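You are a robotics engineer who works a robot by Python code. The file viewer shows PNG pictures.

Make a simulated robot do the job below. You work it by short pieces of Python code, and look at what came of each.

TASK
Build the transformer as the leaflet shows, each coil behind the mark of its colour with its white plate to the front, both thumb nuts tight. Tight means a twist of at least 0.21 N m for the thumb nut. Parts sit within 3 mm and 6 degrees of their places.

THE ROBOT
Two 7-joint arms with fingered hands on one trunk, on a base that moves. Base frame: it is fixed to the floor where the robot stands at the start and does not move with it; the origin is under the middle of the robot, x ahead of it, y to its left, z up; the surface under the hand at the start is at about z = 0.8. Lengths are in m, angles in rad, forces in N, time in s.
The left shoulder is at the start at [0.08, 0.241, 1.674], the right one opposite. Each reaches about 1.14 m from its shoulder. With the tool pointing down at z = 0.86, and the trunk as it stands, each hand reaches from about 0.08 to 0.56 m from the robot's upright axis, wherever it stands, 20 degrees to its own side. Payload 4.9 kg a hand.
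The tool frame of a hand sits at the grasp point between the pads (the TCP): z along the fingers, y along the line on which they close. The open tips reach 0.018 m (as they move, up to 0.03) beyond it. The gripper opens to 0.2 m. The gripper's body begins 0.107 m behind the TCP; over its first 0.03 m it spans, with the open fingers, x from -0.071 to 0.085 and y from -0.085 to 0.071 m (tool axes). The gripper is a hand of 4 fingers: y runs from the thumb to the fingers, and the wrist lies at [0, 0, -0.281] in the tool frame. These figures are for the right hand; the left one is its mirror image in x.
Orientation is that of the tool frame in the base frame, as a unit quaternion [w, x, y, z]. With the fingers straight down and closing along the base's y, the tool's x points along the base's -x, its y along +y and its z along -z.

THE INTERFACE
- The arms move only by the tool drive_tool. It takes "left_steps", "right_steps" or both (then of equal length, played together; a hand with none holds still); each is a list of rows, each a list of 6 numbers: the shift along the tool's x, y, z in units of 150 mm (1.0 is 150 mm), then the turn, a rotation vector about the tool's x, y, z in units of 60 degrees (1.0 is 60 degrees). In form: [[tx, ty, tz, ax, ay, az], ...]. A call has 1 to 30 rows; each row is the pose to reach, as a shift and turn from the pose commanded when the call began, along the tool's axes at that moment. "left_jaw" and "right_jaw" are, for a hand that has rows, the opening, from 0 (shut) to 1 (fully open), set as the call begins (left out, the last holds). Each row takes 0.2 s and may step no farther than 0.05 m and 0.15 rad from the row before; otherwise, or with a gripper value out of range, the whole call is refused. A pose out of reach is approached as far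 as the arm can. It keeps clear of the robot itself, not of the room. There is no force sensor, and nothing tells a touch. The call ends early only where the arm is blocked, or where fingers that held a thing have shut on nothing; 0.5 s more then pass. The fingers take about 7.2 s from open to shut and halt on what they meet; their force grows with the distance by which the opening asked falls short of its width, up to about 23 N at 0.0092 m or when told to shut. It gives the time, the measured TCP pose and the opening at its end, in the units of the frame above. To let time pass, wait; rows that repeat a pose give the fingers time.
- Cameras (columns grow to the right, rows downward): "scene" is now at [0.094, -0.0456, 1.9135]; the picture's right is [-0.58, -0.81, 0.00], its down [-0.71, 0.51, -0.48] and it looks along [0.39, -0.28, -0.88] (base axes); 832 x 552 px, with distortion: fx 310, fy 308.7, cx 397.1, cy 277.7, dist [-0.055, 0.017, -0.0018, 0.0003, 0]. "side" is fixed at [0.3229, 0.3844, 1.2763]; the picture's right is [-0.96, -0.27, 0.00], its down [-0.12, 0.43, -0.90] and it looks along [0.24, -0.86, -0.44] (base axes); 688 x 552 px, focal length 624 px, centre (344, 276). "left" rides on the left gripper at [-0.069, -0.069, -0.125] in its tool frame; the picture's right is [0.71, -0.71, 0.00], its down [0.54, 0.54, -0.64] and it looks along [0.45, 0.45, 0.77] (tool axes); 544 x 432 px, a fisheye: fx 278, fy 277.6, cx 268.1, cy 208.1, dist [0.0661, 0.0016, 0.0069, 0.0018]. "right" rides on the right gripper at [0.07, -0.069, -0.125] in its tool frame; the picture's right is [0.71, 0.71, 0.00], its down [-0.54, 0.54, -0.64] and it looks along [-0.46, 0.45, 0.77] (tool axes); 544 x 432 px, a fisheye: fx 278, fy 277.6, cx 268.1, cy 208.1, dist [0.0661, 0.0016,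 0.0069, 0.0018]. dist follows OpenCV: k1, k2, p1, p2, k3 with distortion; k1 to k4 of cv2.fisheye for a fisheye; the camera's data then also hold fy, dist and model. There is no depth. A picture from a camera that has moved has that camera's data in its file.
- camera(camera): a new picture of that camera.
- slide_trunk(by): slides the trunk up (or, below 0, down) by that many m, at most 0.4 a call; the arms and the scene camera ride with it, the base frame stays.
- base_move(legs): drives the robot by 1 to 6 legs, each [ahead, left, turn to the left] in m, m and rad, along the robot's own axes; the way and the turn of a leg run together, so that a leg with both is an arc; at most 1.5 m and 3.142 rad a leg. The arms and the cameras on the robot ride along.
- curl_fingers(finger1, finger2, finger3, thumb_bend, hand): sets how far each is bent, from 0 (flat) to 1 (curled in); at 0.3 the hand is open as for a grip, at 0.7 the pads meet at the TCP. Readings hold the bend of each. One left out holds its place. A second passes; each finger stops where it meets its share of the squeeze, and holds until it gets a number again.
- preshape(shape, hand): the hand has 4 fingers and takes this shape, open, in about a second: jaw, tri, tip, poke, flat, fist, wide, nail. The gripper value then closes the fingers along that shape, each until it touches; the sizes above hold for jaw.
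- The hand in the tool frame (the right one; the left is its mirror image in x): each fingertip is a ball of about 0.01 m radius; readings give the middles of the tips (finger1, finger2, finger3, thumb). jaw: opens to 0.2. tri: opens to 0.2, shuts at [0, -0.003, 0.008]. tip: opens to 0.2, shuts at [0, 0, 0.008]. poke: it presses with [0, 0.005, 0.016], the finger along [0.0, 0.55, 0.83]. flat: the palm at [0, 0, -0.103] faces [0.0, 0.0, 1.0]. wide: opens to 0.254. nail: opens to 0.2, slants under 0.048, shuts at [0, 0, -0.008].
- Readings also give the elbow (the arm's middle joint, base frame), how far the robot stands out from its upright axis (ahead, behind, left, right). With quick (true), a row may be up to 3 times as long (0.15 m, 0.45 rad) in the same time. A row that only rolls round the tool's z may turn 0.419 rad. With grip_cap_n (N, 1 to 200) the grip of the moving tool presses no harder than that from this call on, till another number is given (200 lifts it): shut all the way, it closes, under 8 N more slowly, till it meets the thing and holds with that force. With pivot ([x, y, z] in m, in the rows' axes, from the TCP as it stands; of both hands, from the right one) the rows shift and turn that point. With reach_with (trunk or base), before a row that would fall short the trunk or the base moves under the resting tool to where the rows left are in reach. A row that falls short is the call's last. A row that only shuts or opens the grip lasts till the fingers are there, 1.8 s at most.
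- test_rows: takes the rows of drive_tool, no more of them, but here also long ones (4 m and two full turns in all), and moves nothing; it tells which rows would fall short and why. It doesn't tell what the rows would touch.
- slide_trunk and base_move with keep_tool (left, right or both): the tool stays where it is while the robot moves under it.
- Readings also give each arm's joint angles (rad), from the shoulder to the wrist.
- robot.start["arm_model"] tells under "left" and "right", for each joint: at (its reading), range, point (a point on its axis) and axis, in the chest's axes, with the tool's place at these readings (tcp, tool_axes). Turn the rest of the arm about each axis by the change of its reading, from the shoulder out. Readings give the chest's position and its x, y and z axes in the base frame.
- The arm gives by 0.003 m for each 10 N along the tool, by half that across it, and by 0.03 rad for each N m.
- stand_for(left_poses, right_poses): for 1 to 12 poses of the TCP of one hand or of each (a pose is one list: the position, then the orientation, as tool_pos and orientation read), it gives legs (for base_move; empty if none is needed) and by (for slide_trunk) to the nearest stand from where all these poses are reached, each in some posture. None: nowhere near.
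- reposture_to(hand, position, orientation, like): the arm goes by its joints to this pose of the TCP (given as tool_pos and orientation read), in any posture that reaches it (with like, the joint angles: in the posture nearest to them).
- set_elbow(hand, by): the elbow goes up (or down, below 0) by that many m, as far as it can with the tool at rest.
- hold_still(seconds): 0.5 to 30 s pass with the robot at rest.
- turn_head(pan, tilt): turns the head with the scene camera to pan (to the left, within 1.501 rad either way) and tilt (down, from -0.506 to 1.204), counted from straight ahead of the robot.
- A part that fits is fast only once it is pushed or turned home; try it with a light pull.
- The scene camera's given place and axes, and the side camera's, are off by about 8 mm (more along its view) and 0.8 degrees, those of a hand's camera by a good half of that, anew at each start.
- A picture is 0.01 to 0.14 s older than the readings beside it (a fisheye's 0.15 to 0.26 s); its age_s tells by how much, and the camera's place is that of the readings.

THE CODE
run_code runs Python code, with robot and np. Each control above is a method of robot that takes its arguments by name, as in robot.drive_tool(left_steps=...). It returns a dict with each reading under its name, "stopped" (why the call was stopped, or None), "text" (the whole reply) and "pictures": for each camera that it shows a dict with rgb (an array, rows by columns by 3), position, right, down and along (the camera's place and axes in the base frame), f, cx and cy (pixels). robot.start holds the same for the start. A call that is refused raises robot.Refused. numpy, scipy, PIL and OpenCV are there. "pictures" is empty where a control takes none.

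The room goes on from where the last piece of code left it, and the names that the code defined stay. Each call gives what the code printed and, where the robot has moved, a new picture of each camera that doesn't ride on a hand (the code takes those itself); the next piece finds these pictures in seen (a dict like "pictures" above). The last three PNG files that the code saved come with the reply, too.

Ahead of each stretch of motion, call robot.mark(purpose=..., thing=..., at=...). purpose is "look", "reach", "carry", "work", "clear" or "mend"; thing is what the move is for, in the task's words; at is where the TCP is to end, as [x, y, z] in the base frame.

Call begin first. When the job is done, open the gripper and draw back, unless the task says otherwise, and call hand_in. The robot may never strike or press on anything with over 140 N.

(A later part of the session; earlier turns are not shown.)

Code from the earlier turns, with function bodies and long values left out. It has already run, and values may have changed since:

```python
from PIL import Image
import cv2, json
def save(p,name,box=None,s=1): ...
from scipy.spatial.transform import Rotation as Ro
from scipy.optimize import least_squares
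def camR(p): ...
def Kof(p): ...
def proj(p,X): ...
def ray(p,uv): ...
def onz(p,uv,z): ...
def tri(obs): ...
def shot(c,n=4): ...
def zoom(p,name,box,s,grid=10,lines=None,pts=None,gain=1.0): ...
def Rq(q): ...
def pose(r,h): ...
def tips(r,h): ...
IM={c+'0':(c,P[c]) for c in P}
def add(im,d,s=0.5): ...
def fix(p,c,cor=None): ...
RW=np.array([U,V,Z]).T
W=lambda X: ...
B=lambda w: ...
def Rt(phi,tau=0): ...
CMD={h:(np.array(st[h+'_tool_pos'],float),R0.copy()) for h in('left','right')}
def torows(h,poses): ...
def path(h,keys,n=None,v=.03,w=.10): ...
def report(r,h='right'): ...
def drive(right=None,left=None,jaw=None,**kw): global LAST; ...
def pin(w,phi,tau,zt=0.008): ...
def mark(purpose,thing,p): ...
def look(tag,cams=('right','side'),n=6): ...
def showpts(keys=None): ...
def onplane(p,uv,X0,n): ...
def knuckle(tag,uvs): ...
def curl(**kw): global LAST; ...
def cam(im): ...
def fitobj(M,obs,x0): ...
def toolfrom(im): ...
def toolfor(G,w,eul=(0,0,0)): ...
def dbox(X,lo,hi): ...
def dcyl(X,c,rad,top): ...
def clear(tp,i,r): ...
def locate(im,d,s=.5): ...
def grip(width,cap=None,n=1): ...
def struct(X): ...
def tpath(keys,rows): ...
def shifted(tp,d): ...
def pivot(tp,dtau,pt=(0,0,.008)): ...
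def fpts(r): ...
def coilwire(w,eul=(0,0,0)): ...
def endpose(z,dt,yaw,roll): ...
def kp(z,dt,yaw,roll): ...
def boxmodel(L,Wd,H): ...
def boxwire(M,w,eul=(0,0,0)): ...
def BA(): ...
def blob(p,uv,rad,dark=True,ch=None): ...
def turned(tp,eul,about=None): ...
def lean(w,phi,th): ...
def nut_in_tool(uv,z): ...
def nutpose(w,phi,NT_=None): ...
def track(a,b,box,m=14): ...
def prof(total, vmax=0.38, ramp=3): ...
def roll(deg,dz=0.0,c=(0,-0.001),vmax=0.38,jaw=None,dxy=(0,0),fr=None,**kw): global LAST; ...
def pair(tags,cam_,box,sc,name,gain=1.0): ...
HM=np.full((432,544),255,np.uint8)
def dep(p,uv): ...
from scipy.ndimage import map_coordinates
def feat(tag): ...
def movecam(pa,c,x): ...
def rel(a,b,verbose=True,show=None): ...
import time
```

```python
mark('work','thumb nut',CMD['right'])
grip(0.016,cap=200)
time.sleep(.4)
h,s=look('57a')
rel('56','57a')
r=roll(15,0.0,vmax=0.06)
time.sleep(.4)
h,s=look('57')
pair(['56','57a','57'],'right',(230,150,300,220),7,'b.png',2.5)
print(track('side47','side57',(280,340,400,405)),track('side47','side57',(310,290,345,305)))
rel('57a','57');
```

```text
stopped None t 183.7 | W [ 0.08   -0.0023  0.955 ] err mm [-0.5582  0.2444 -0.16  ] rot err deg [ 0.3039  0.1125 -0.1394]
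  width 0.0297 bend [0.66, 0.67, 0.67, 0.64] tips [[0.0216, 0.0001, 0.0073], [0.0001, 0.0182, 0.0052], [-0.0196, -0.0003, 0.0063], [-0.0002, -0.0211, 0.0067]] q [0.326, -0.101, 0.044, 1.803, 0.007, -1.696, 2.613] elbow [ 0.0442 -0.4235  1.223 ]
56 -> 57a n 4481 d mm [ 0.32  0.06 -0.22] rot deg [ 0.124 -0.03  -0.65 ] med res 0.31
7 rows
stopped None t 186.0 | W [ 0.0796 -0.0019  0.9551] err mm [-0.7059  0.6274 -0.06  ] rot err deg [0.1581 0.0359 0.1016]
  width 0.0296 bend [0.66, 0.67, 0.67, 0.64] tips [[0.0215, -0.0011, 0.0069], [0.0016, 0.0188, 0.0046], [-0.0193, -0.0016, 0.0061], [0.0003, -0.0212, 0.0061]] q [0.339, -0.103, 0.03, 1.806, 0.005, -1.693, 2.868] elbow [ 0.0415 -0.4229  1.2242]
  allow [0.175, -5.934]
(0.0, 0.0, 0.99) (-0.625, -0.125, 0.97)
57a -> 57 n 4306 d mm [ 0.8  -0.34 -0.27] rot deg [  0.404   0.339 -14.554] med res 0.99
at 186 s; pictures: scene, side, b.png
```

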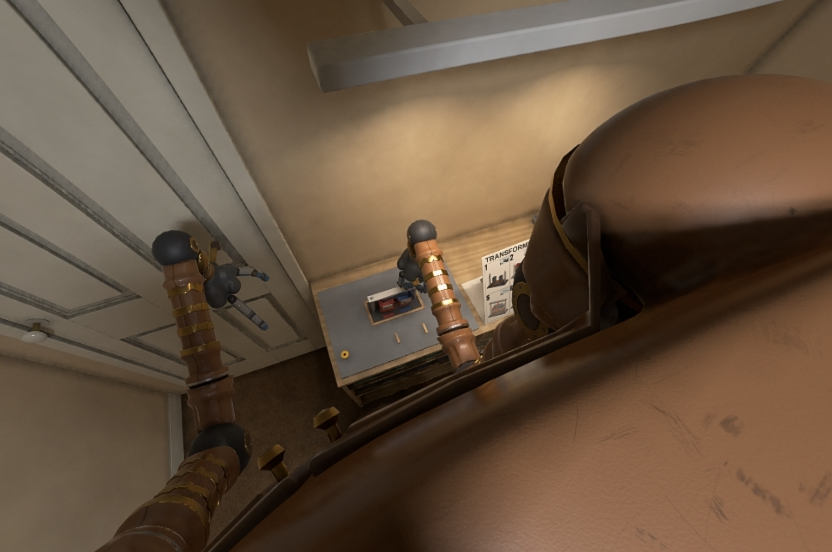

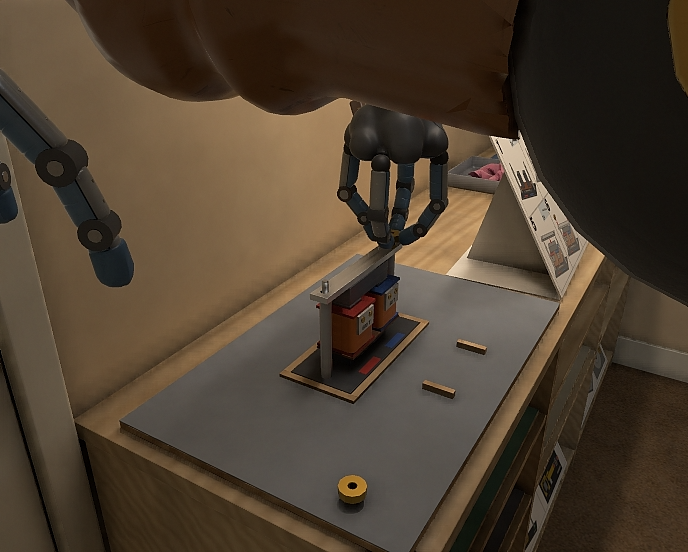

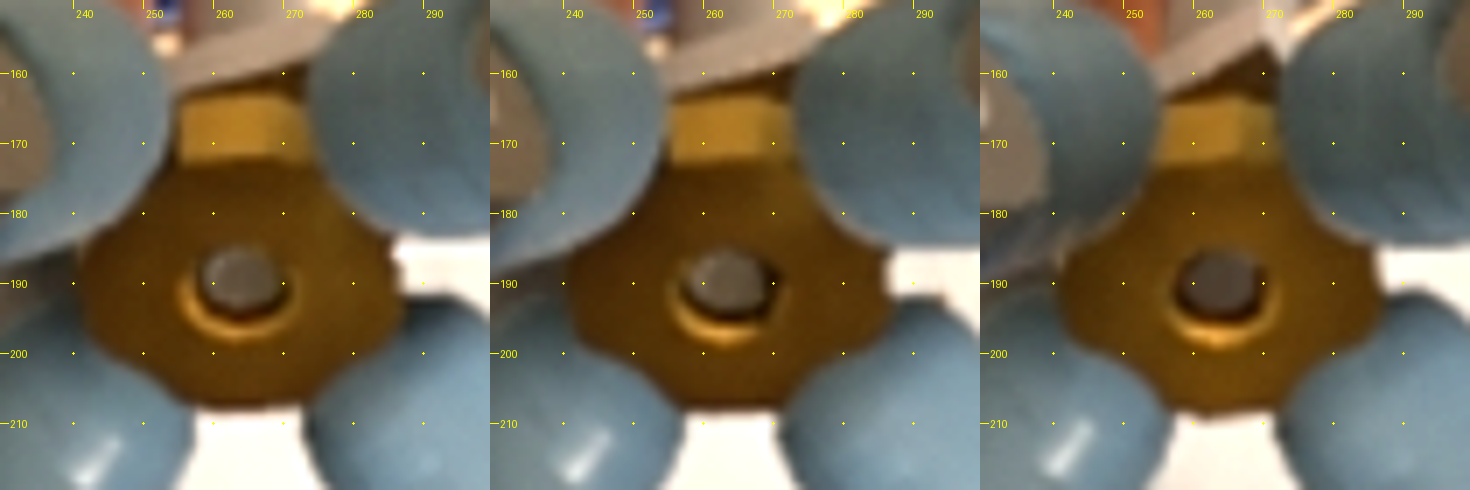

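```python
h,s=look('57b'); rel('57','57b')
mark('work','thumb nut',CMD['right'])
grip(0.040)
h,s=look('58')
x=rel('57b','58'); print('torque est',-x[5]/.03)
pair(['57b','58'],'right',(230,150,300,220),10,'b.png',2.5)
pair(['55','58'],'side',(365,205,415,265),14,'a.png',1.6)
pair(['55','58'],'side',(300,265,350,325),14,'c.png',1.6)
print(track('side47','side58',(280,340,400,405)),track('side47','side58',(310,290,345,305)),track('side47','side58',(320,278,330,288),m=4))
```

```text
57 -> 57b n 4156 d mm [-0.02  0.01 -0.01] rot deg [-0.003 -0.005 -0.001] med res 0.1
stopped None t 188.1 | W [ 0.0818 -0.0013  0.9546] err mm [ 1.5092  1.2465 -0.56  ] rot err deg [0.377  0.1688 0.0245]
  width 0.0404 bend [0.62, 0.62, 0.62, 0.62] tips [[0.0289, -0.0003, 0.0085], [0.0006, 0.0292, 0.0079], [-0.0292, 0.0002, 0.0081], [0.0, -0.0291, 0.0086]] q [0.34, -0.103, 0.031, 1.806, 0.005, -1.695, 2.868] elbow [ 0.0406 -0.4199  1.2252]
57b -> 58 n 4158 d mm [-0.08  0.19  2.21] rot deg [ 0.011  0.012 -0.144] med res 0.28
torque est 0.08394891361425404
(0.0, 0.0, 0.99) (-0.375, -0.125, 0.97) (0.0, 0.0, 0.98)
at 188 s; pictures: scene, side, b.png, a.png, c.png
```

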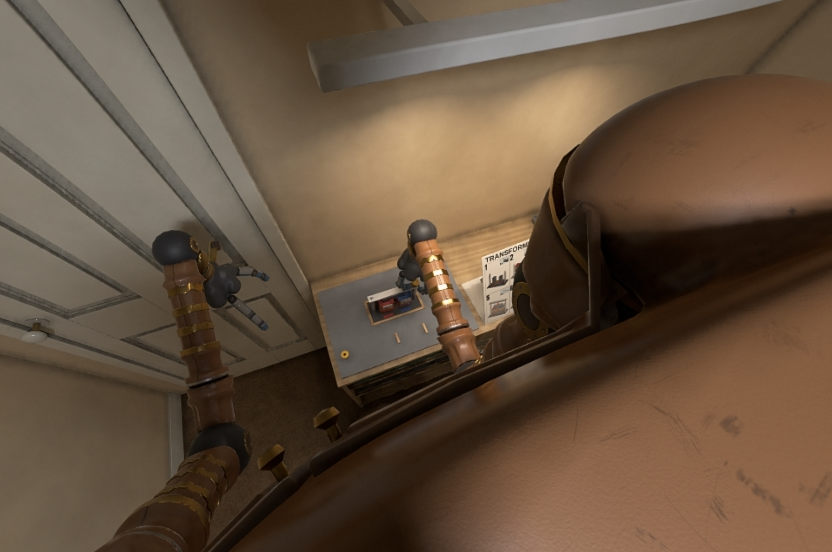

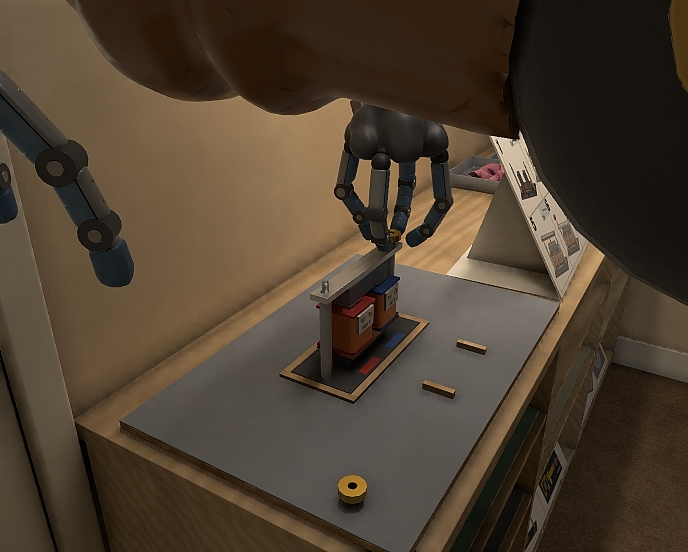

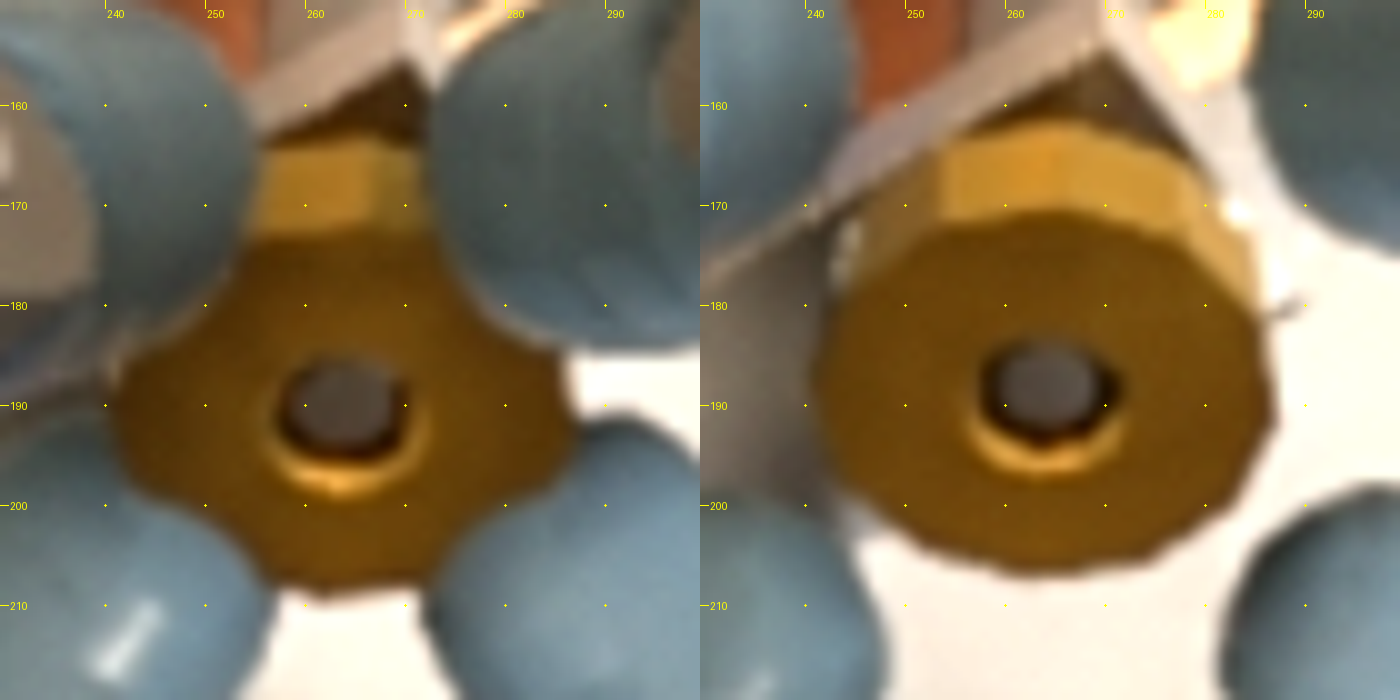

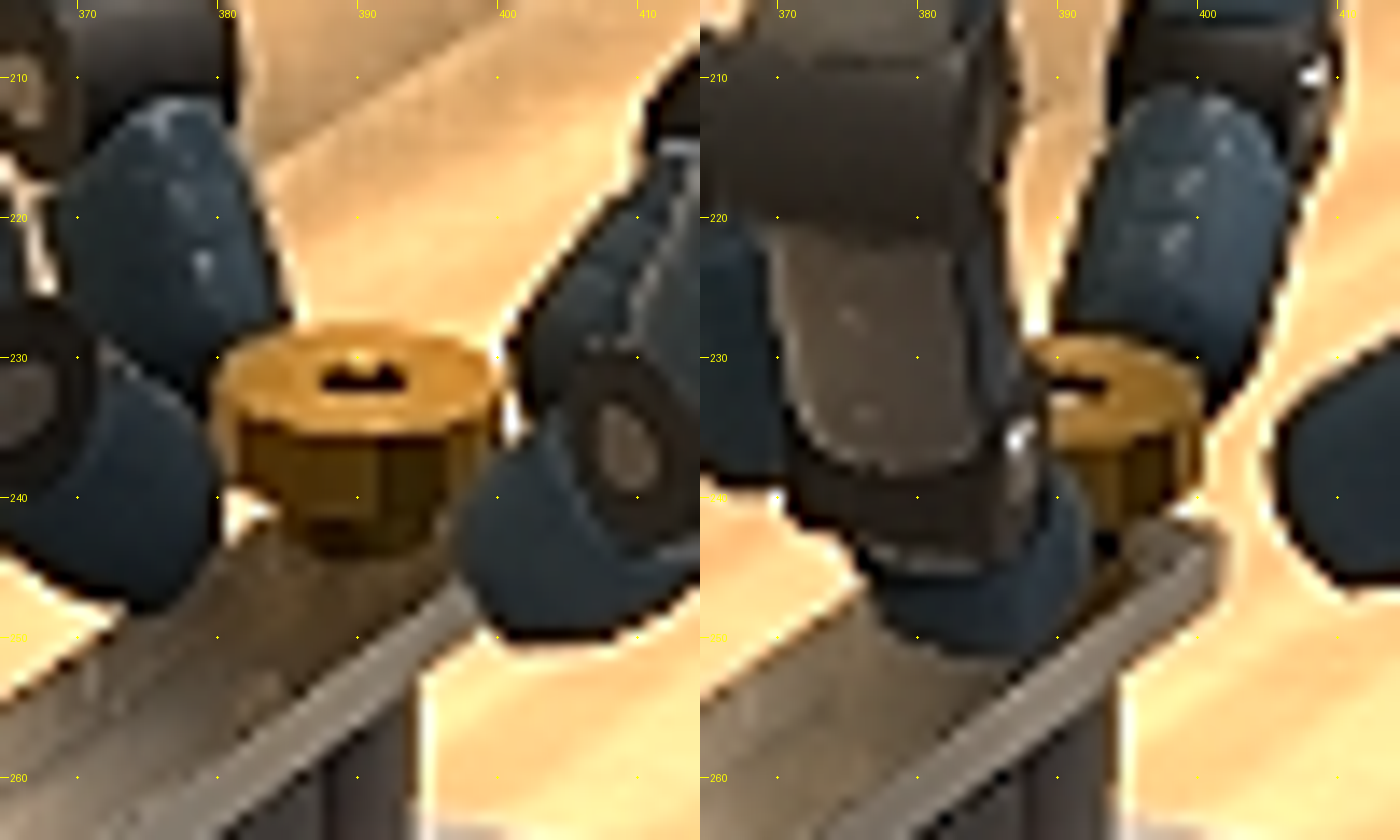

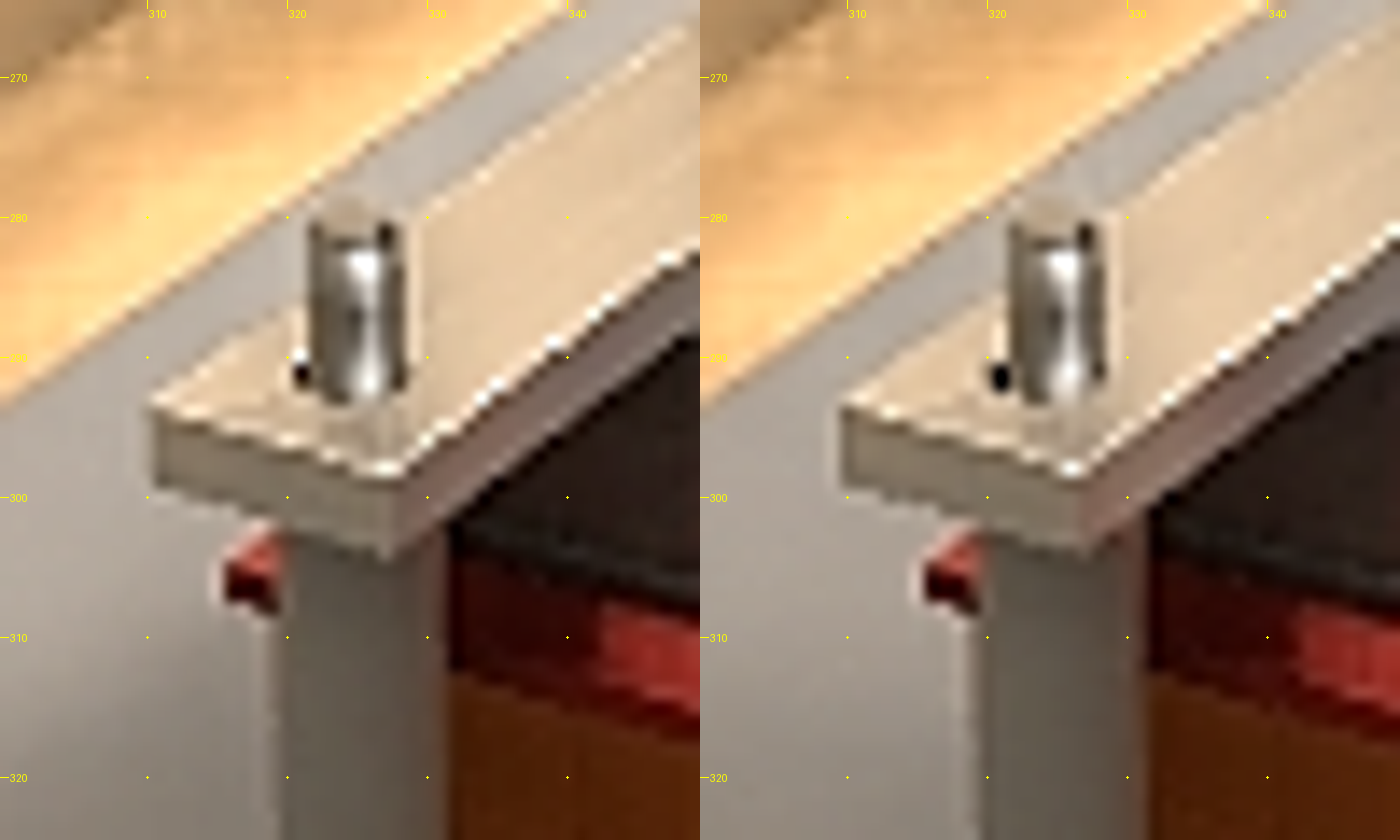

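```python
mark('work','thumb nut',shifted(CMD['right'],[0,0,.001]))
r=roll(-240,-0.001,vmax=0.36)
h,s=look('59')
pair(['55','59'],'side',(365,205,415,265),14,'a.png',1.6)
pair(['55','59'],'right',(230,150,300,220),10,'b.png',2.5)
print(track('side55','side59',(383,228,397,237),m=4),track('side49','side59',(383,226,397,235),m=5))
```

```text
14 rows
stopped None t 191.4 | W [ 0.0783 -0.0002  0.9573] err mm [-0.9014  1.0114  1.14  ] rot err deg [ 0.1189  0.1101 -0.0219]
  width 0.0404 bend [0.62, 0.62, 0.62, 0.62] tips [[0.0289, -0.0003, 0.0085], [0.0006, 0.0292, 0.0079], [-0.0292, 0.0002, 0.0081], [0.0, -0.0291, 0.0086]] q [0.105, -0.101, 0.241, 1.805, 0.026, -1.7, -1.293] elbow [ 0.051  -0.4172  1.2251]
  allow [4.363, -1.745]
(-0.625, 0.375, 0.73) (0.875, 2.5, 0.68)
at 191 s; pictures: scene, side, a.png, b.png
```

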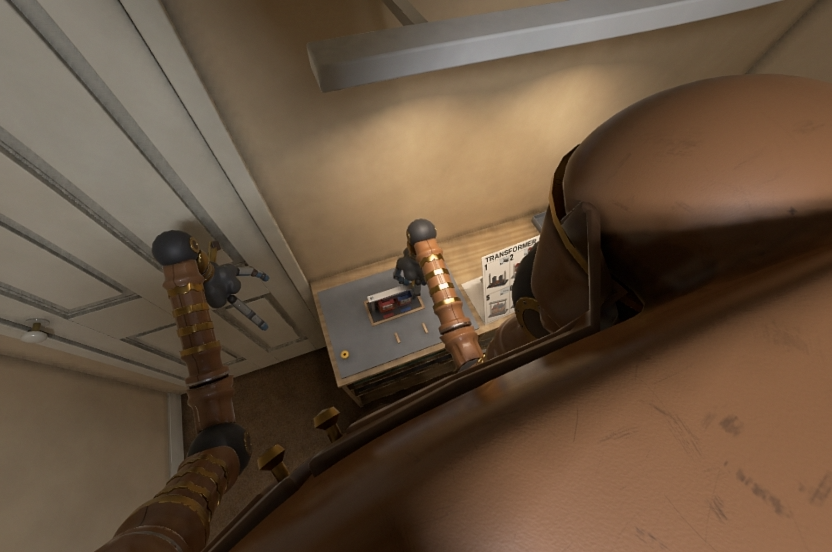

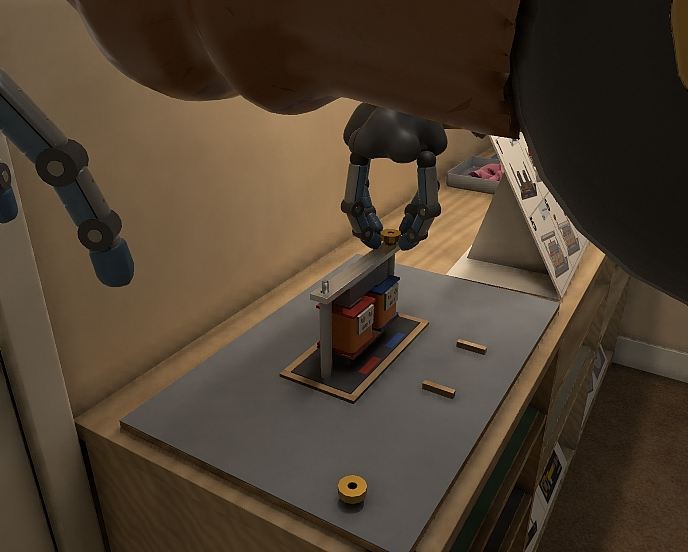

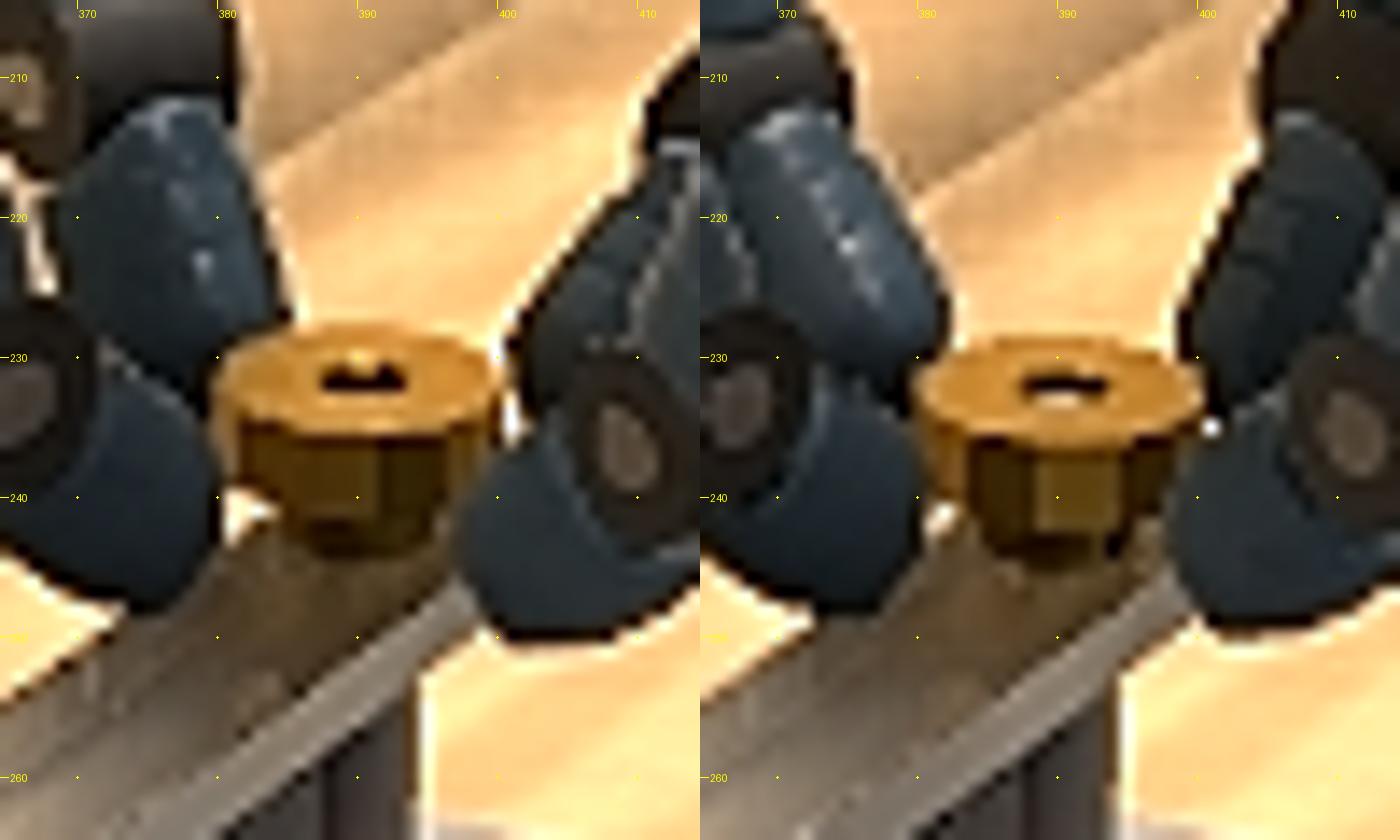

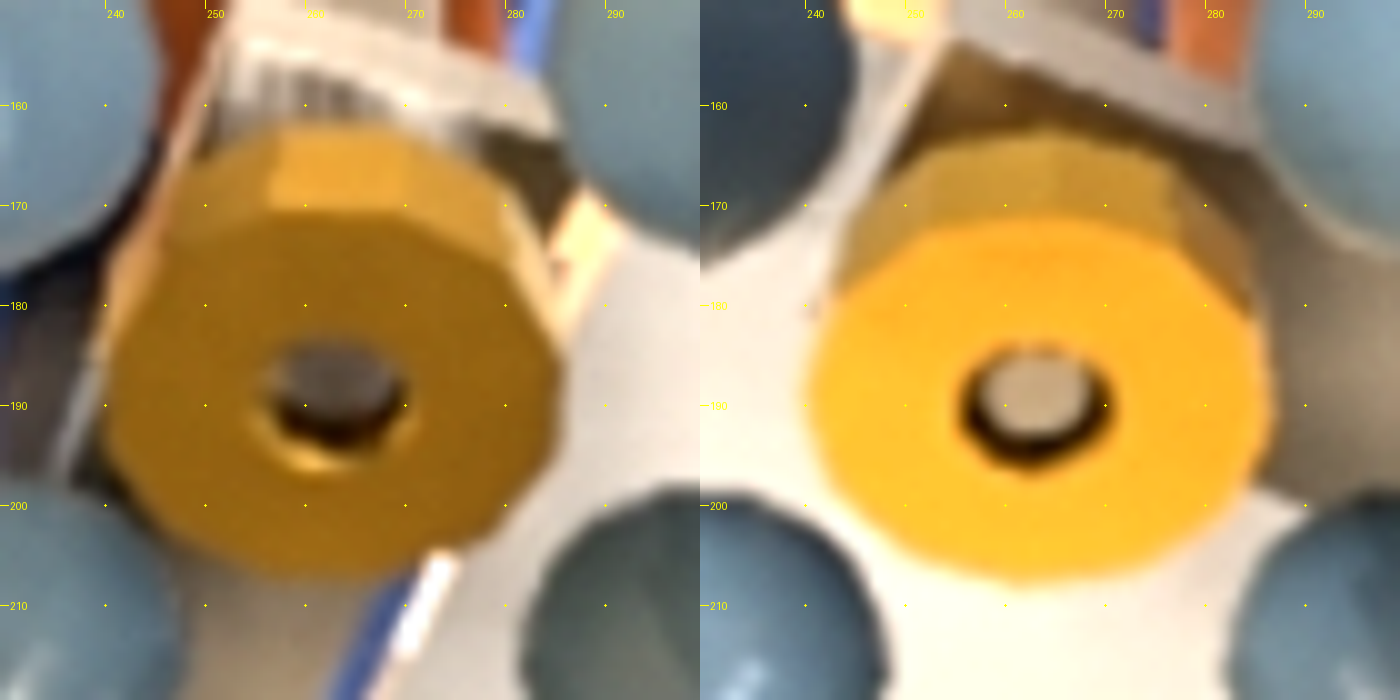

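```python
def twist(r):
    T=np.array(r['right_fingertips']); return 1e3*np.mean([-T[0,1],T[1,0],T[2,1],-T[3,0]])
mark('work','thumb nut',CMD['right'])
r=grip(0.016)
h,s=look('60a'); rel('59','60a'); print('tip twist',twist(r))
r=roll(80,0.0,vmax=0.2)
h,s=look('60'); print('tip twist',twist(r))
pair(['60a','60'],'right',(230,150,300,220),10,'b.png',2.0)
pair(['60a','60'],'side',(365,205,415,265),14,'a.png',1.6)
print(track('side47','side60',(280,340,400,405)),track('side47','side60',(310,290,345,305)),track('side47','side60',(320,278,330,288),m=4))
```

```text
stopped None t 192.9 | W [ 0.0788 -0.0011  0.9551] err mm [-0.4396  0.1021 -1.06  ] rot err deg [ 0.0044  0.1145 -0.131 ]
  width 0.0299 bend [0.67, 0.67, 0.67, 0.64] tips [[0.0196, 0.0001, 0.0059], [0.0003, 0.0188, 0.0049], [-0.0211, 0.0001, 0.0061], [0.0011, -0.0205, 0.006]] q [0.105, -0.101, 0.241, 1.801, 0.026, -1.7, -1.286] elbow [ 0.051  -0.4172  1.2251]
59 -> 60a n 5073 d mm [ 0.27 -0.15 -1.31] rot deg [-0.207  0.044  0.287] med res 0.36
tip twist -0.20000000000000004
9 rows
stopped None t 195.2 | W [0.0799 0.002  0.9566] err mm [-0.4498  2.5711  0.44  ] rot err deg [0.2308 0.2546 0.5495]
  width 0.0303 bend [0.71, 0.69, 0.66, 0.64] tips [[0.0129, 0.0106, 0.0019], [-0.0022, 0.0163, 0.0049], [-0.0207, 0.0026, 0.0058], [-0.0006, -0.0232, 0.0073]] q [0.182, -0.096, 0.173, 1.803, 0.021, -1.698, 0.087] elbow [ 0.049  -0.4172  1.2266]
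  allow [2.967, -3.142]
tip twist -2.4000000000000004
(0.0, 0.0, 0.99) (-0.75, -0.25, 0.95) (-0.125, 0.0, 0.98)
at 195 s; pictures: scene, side, b.png, a.png
```

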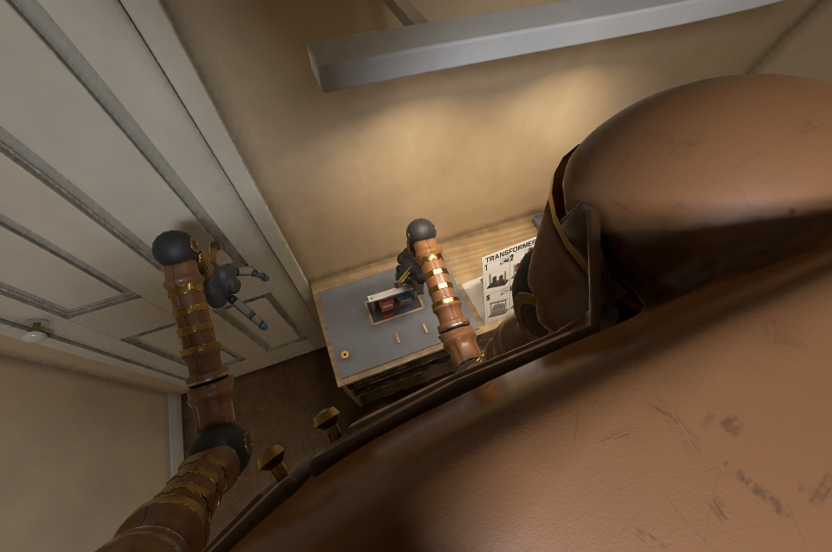

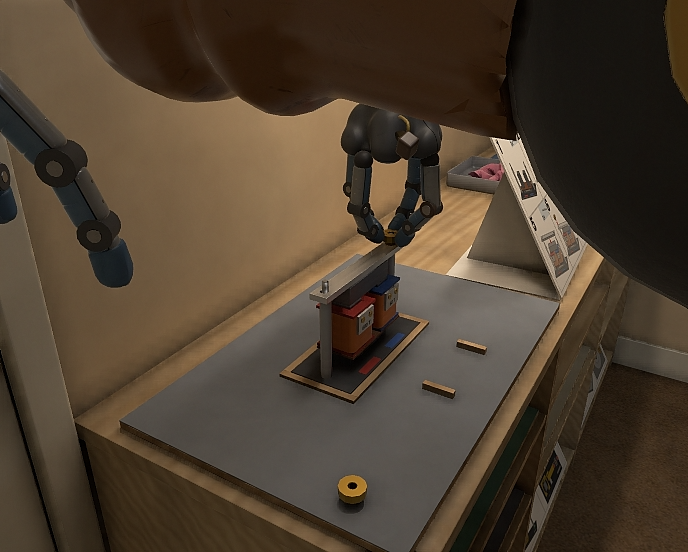

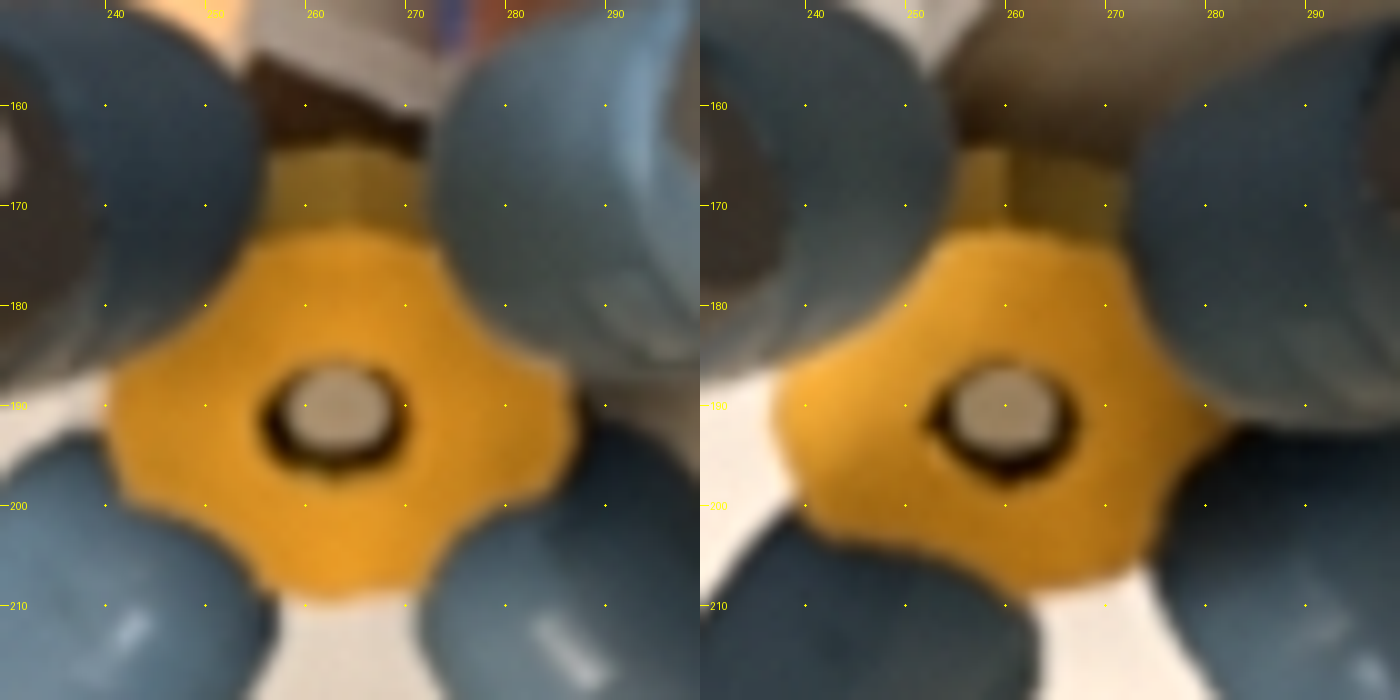

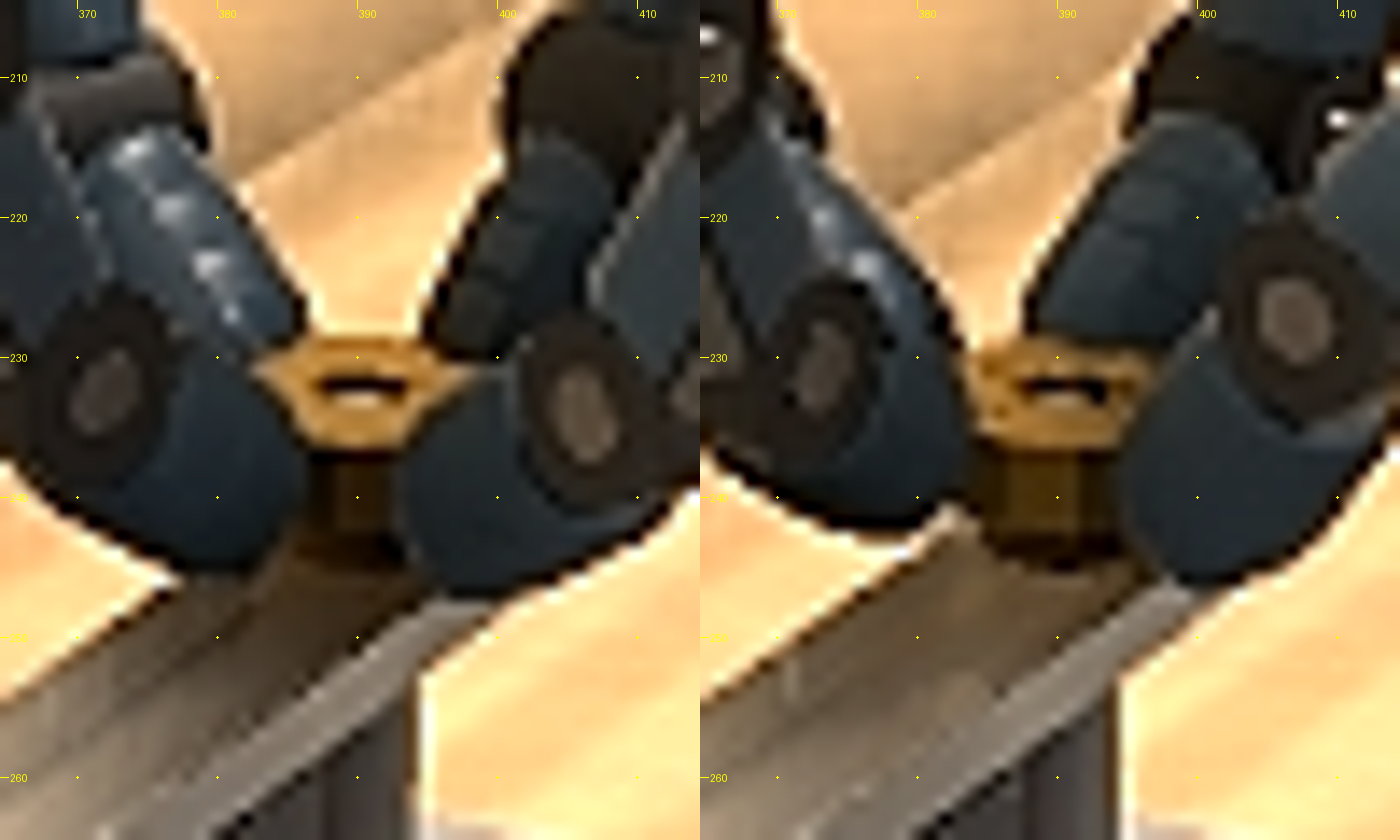

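```python
h,s=look('60b'); rel('60','60b')
mark('work','thumb nut',CMD['right'])
r=grip(0.040)
h,s=look('61')
x=rel('60b','61',show='c.png'); print('torque est',-x[5]/.03)
pair(['60b','61'],'right',(230,150,300,220),10,'b.png',2.0)
pair(['59','61'],'side',(365,205,415,265),14,'a.png',1.6)
print(track('side47','side61',(280,340,400,405)),track('side47','side61',(310,290,345,305)),track('side47','side61',(320,278,330,288),m=4))
```

```text
60 -> 60b n 6434 d mm [-0.   -0.01  0.03] rot deg [ 0.001  0.001 -0.   ] med res 0.12
stopped None t 197.2 | W [ 0.0796 -0.0002  0.9565] err mm [-0.6819  0.4296  0.34  ] rot err deg [0.077  0.0849 0.0397]
  width 0.0392 bend [0.62, 0.62, 0.62, 0.62] tips [[0.0292, -0.0004, 0.008], [0.0, 0.0291, 0.0076], [-0.0296, -0.0004, 0.0088], [0.0, -0.029, 0.0088]] q [0.183, -0.098, 0.175, 1.803, 0.023, -1.702, 0.093] elbow [ 0.0454 -0.4199  1.2255]
60b -> 61 n 6450 d mm [ 1.21 -1.12  1.84] rot deg [ 0.165 -0.057 -0.796] med res 0.51
torque est 0.46283086091090503
(0.0, 0.0, 0.99) (-0.75, -0.25, 0.95) (-0.125, 0.0, 0.97)
at 197 s; pictures: scene, side, c.png, b.png, a.png
```

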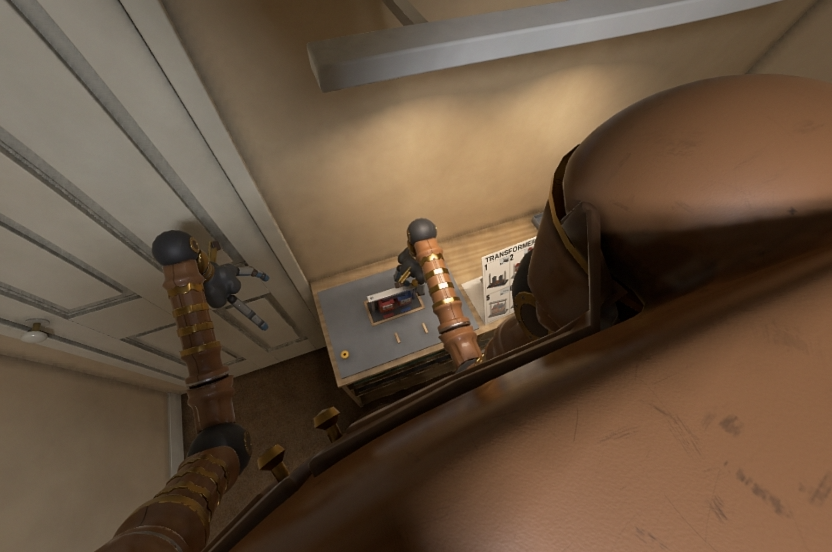

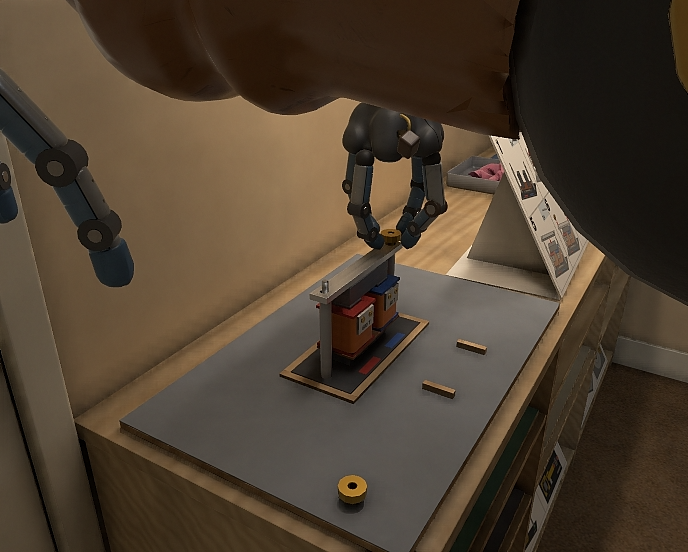

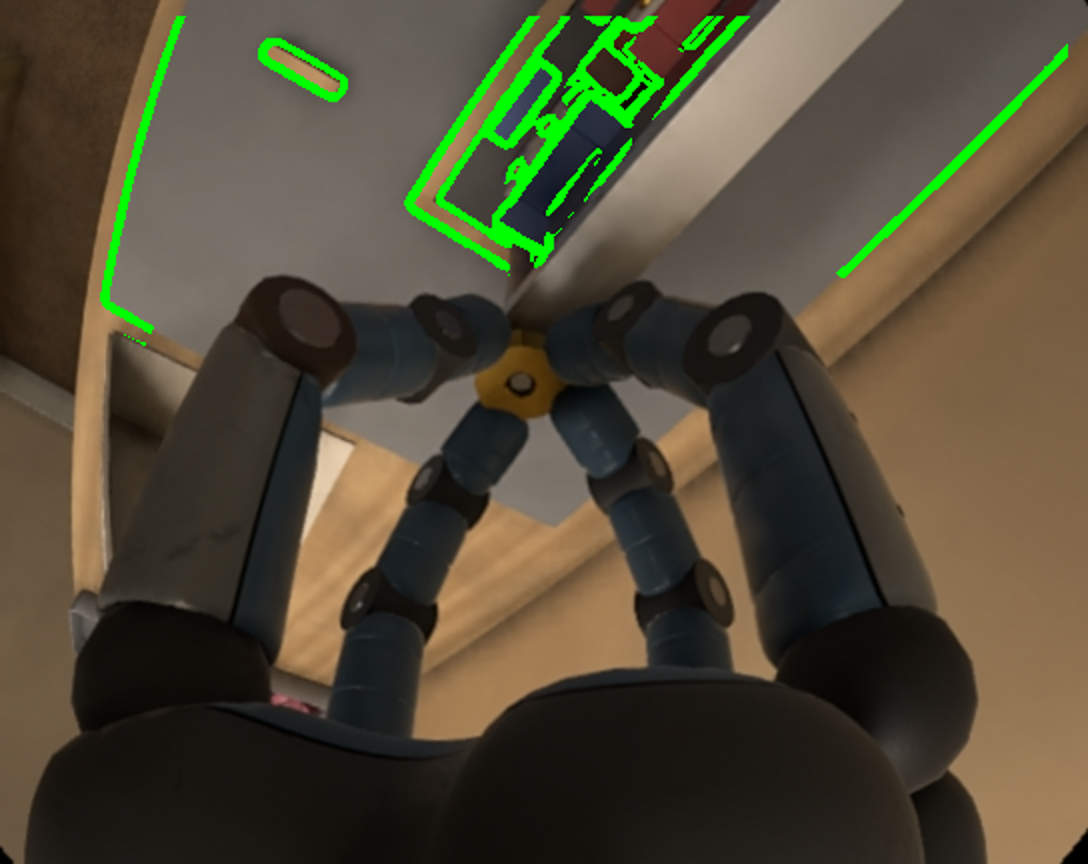

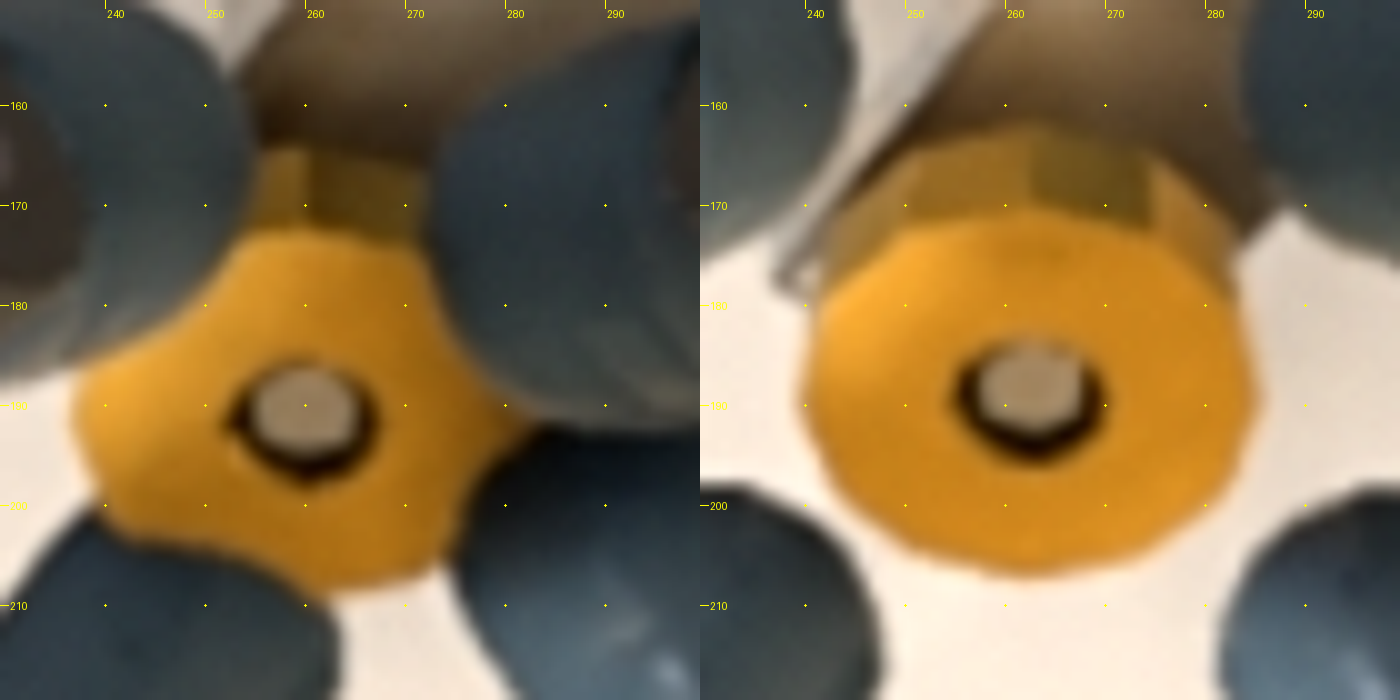

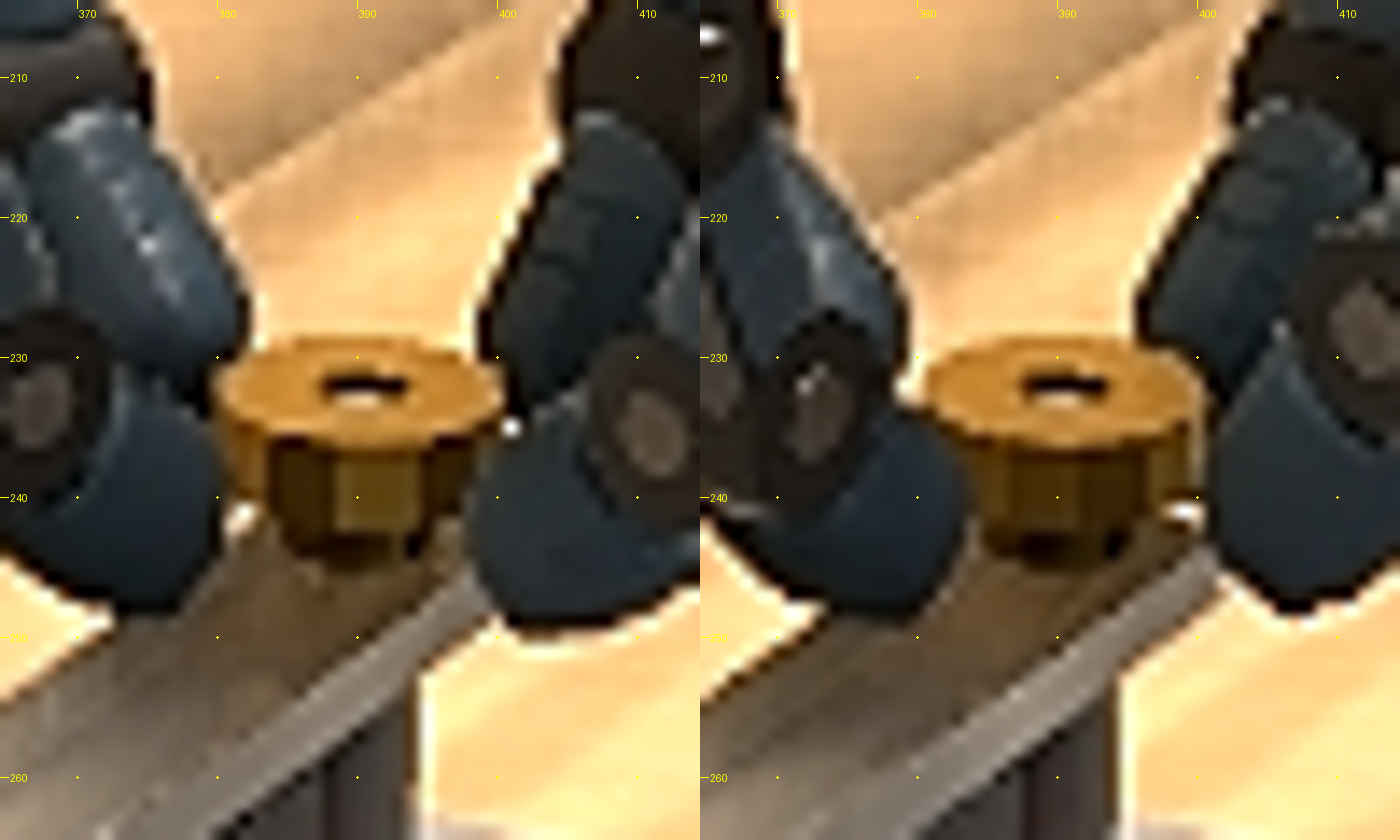

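```python
look('61',n=12)
def edges(tag,u0=386,u1=395,v0=222,v1=246):
    a=IM['side'+tag][1]['rgb'][v0:v1,u0:u1].astype(float).mean(1)
    return a
np.set_printoptions(linewidth=200,suppress=True)
for t in ['49','51','53','55','59','60a','60','61']:
    a=edges(t,388,393); 
    print(t,'B',np.round(a[:,2]).astype(int)); print(t,'R',np.round(a[:,0]).astype(int))
def rel2(a,b):
    global HM
    H0=HM.copy(); pa=cam('right'+a)
    box=np.array([B([x,y,z]) for x in(-.097,.097) for y in(-.035,.033) for z in (.82,.94)])
    ok=((box-pa['position'])@pa['along'])>0.01
    cv2.fillConvexPoly(HM,cv2.convexHull(proj(pa,box[ok]).astype(np.int32)),0)
    try: return rel(a,b,show='c.png')
    finally: HM=H0
rel2('60b','61'); rel2('57b','58')
```

```text
49 B [ 94  98  99 105  40  27  51   8   0  48  43  40   0   8   9   9  11  19   0   2   4  19   9  30]
49 R [175 178 177 185 122 111 128  54  20 120 126 116  52  57  57  56  56  60  25  26  23  32  19  47]
51 B [91 96 95 97 92 17 27 64  0  1 51 48 18  0  4  6  5  6 10  4 10 10  5 27]
51 R [174 178 175 175 172  99 109 136  18  52 127 127  81  37  40  40  37  36  37  24  29  27  16  47]
53 B [ 98 104  95  89  93  73  24  39  35   0  18  47  48   2   1   5   5   6  10   3   0   3  21  28]
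53 R [178 182 171 164 167 151 107 119 101  12  82 124 124  53  43  45  44  44  46  32  22  20  31  45]
55 B [89 92 92 90 88 91 43 34 57 12  0 57 44 54  0  4  6  6  6 11  1  1  0 21]
55 R [174 176 177 174 171 177 136 130 144  69  16 134 133 133  36  44  44  43  43  45  26  25  21  47]
59 B [89 91 91 91 87 87 88 29 47 30  0 57 46 42 27  0  9  9  9 11 16  0  0  6]
59 R [173 176 176 175 171 171 176 123 137 101  18 115 125 127  99  47  54  54  54  55  54  21  22  32]
60a B [89 92 91 92 89 90 99 18 40 30  0 52 41 38 36  0  3  4  4  4  6  0  0  2]
60a R [173 177 176 176 173 173 183 104 122  95  14 105 113 114  94  14  23  22  23  24  24  14  15  21]
60 B [60 50 43 32 25 25 15 22 32 36  0 36 34 29 32  0  4  5  5  6 11  1  0  5]
60 R [94 73 57 39 26 28 26 56 85 89 16 79 91 94 90 33 39 40 40 40 42 19 18 24]
61 B [89 91 91 91 87 87 90 26 46 26  0 52 42 39 32  0  3  4  4  6 10  0  1  3]
61 R [173 176 176 175 171 171 177 118 133  95  18 109 119 122 102  36  43  42  42  42  41  18  18  28]
60b -> 61 n 3162 d mm [ 1.03 -1.14  2.03] rot deg [ 0.165 -0.029 -0.731] med res 0.27
57b -> 58 n 3397 d mm [-0.06  0.21  2.09] rot deg [ 0.011  0.004 -0.15 ] med res 0.21
at 197 s; pictures: c.png
```

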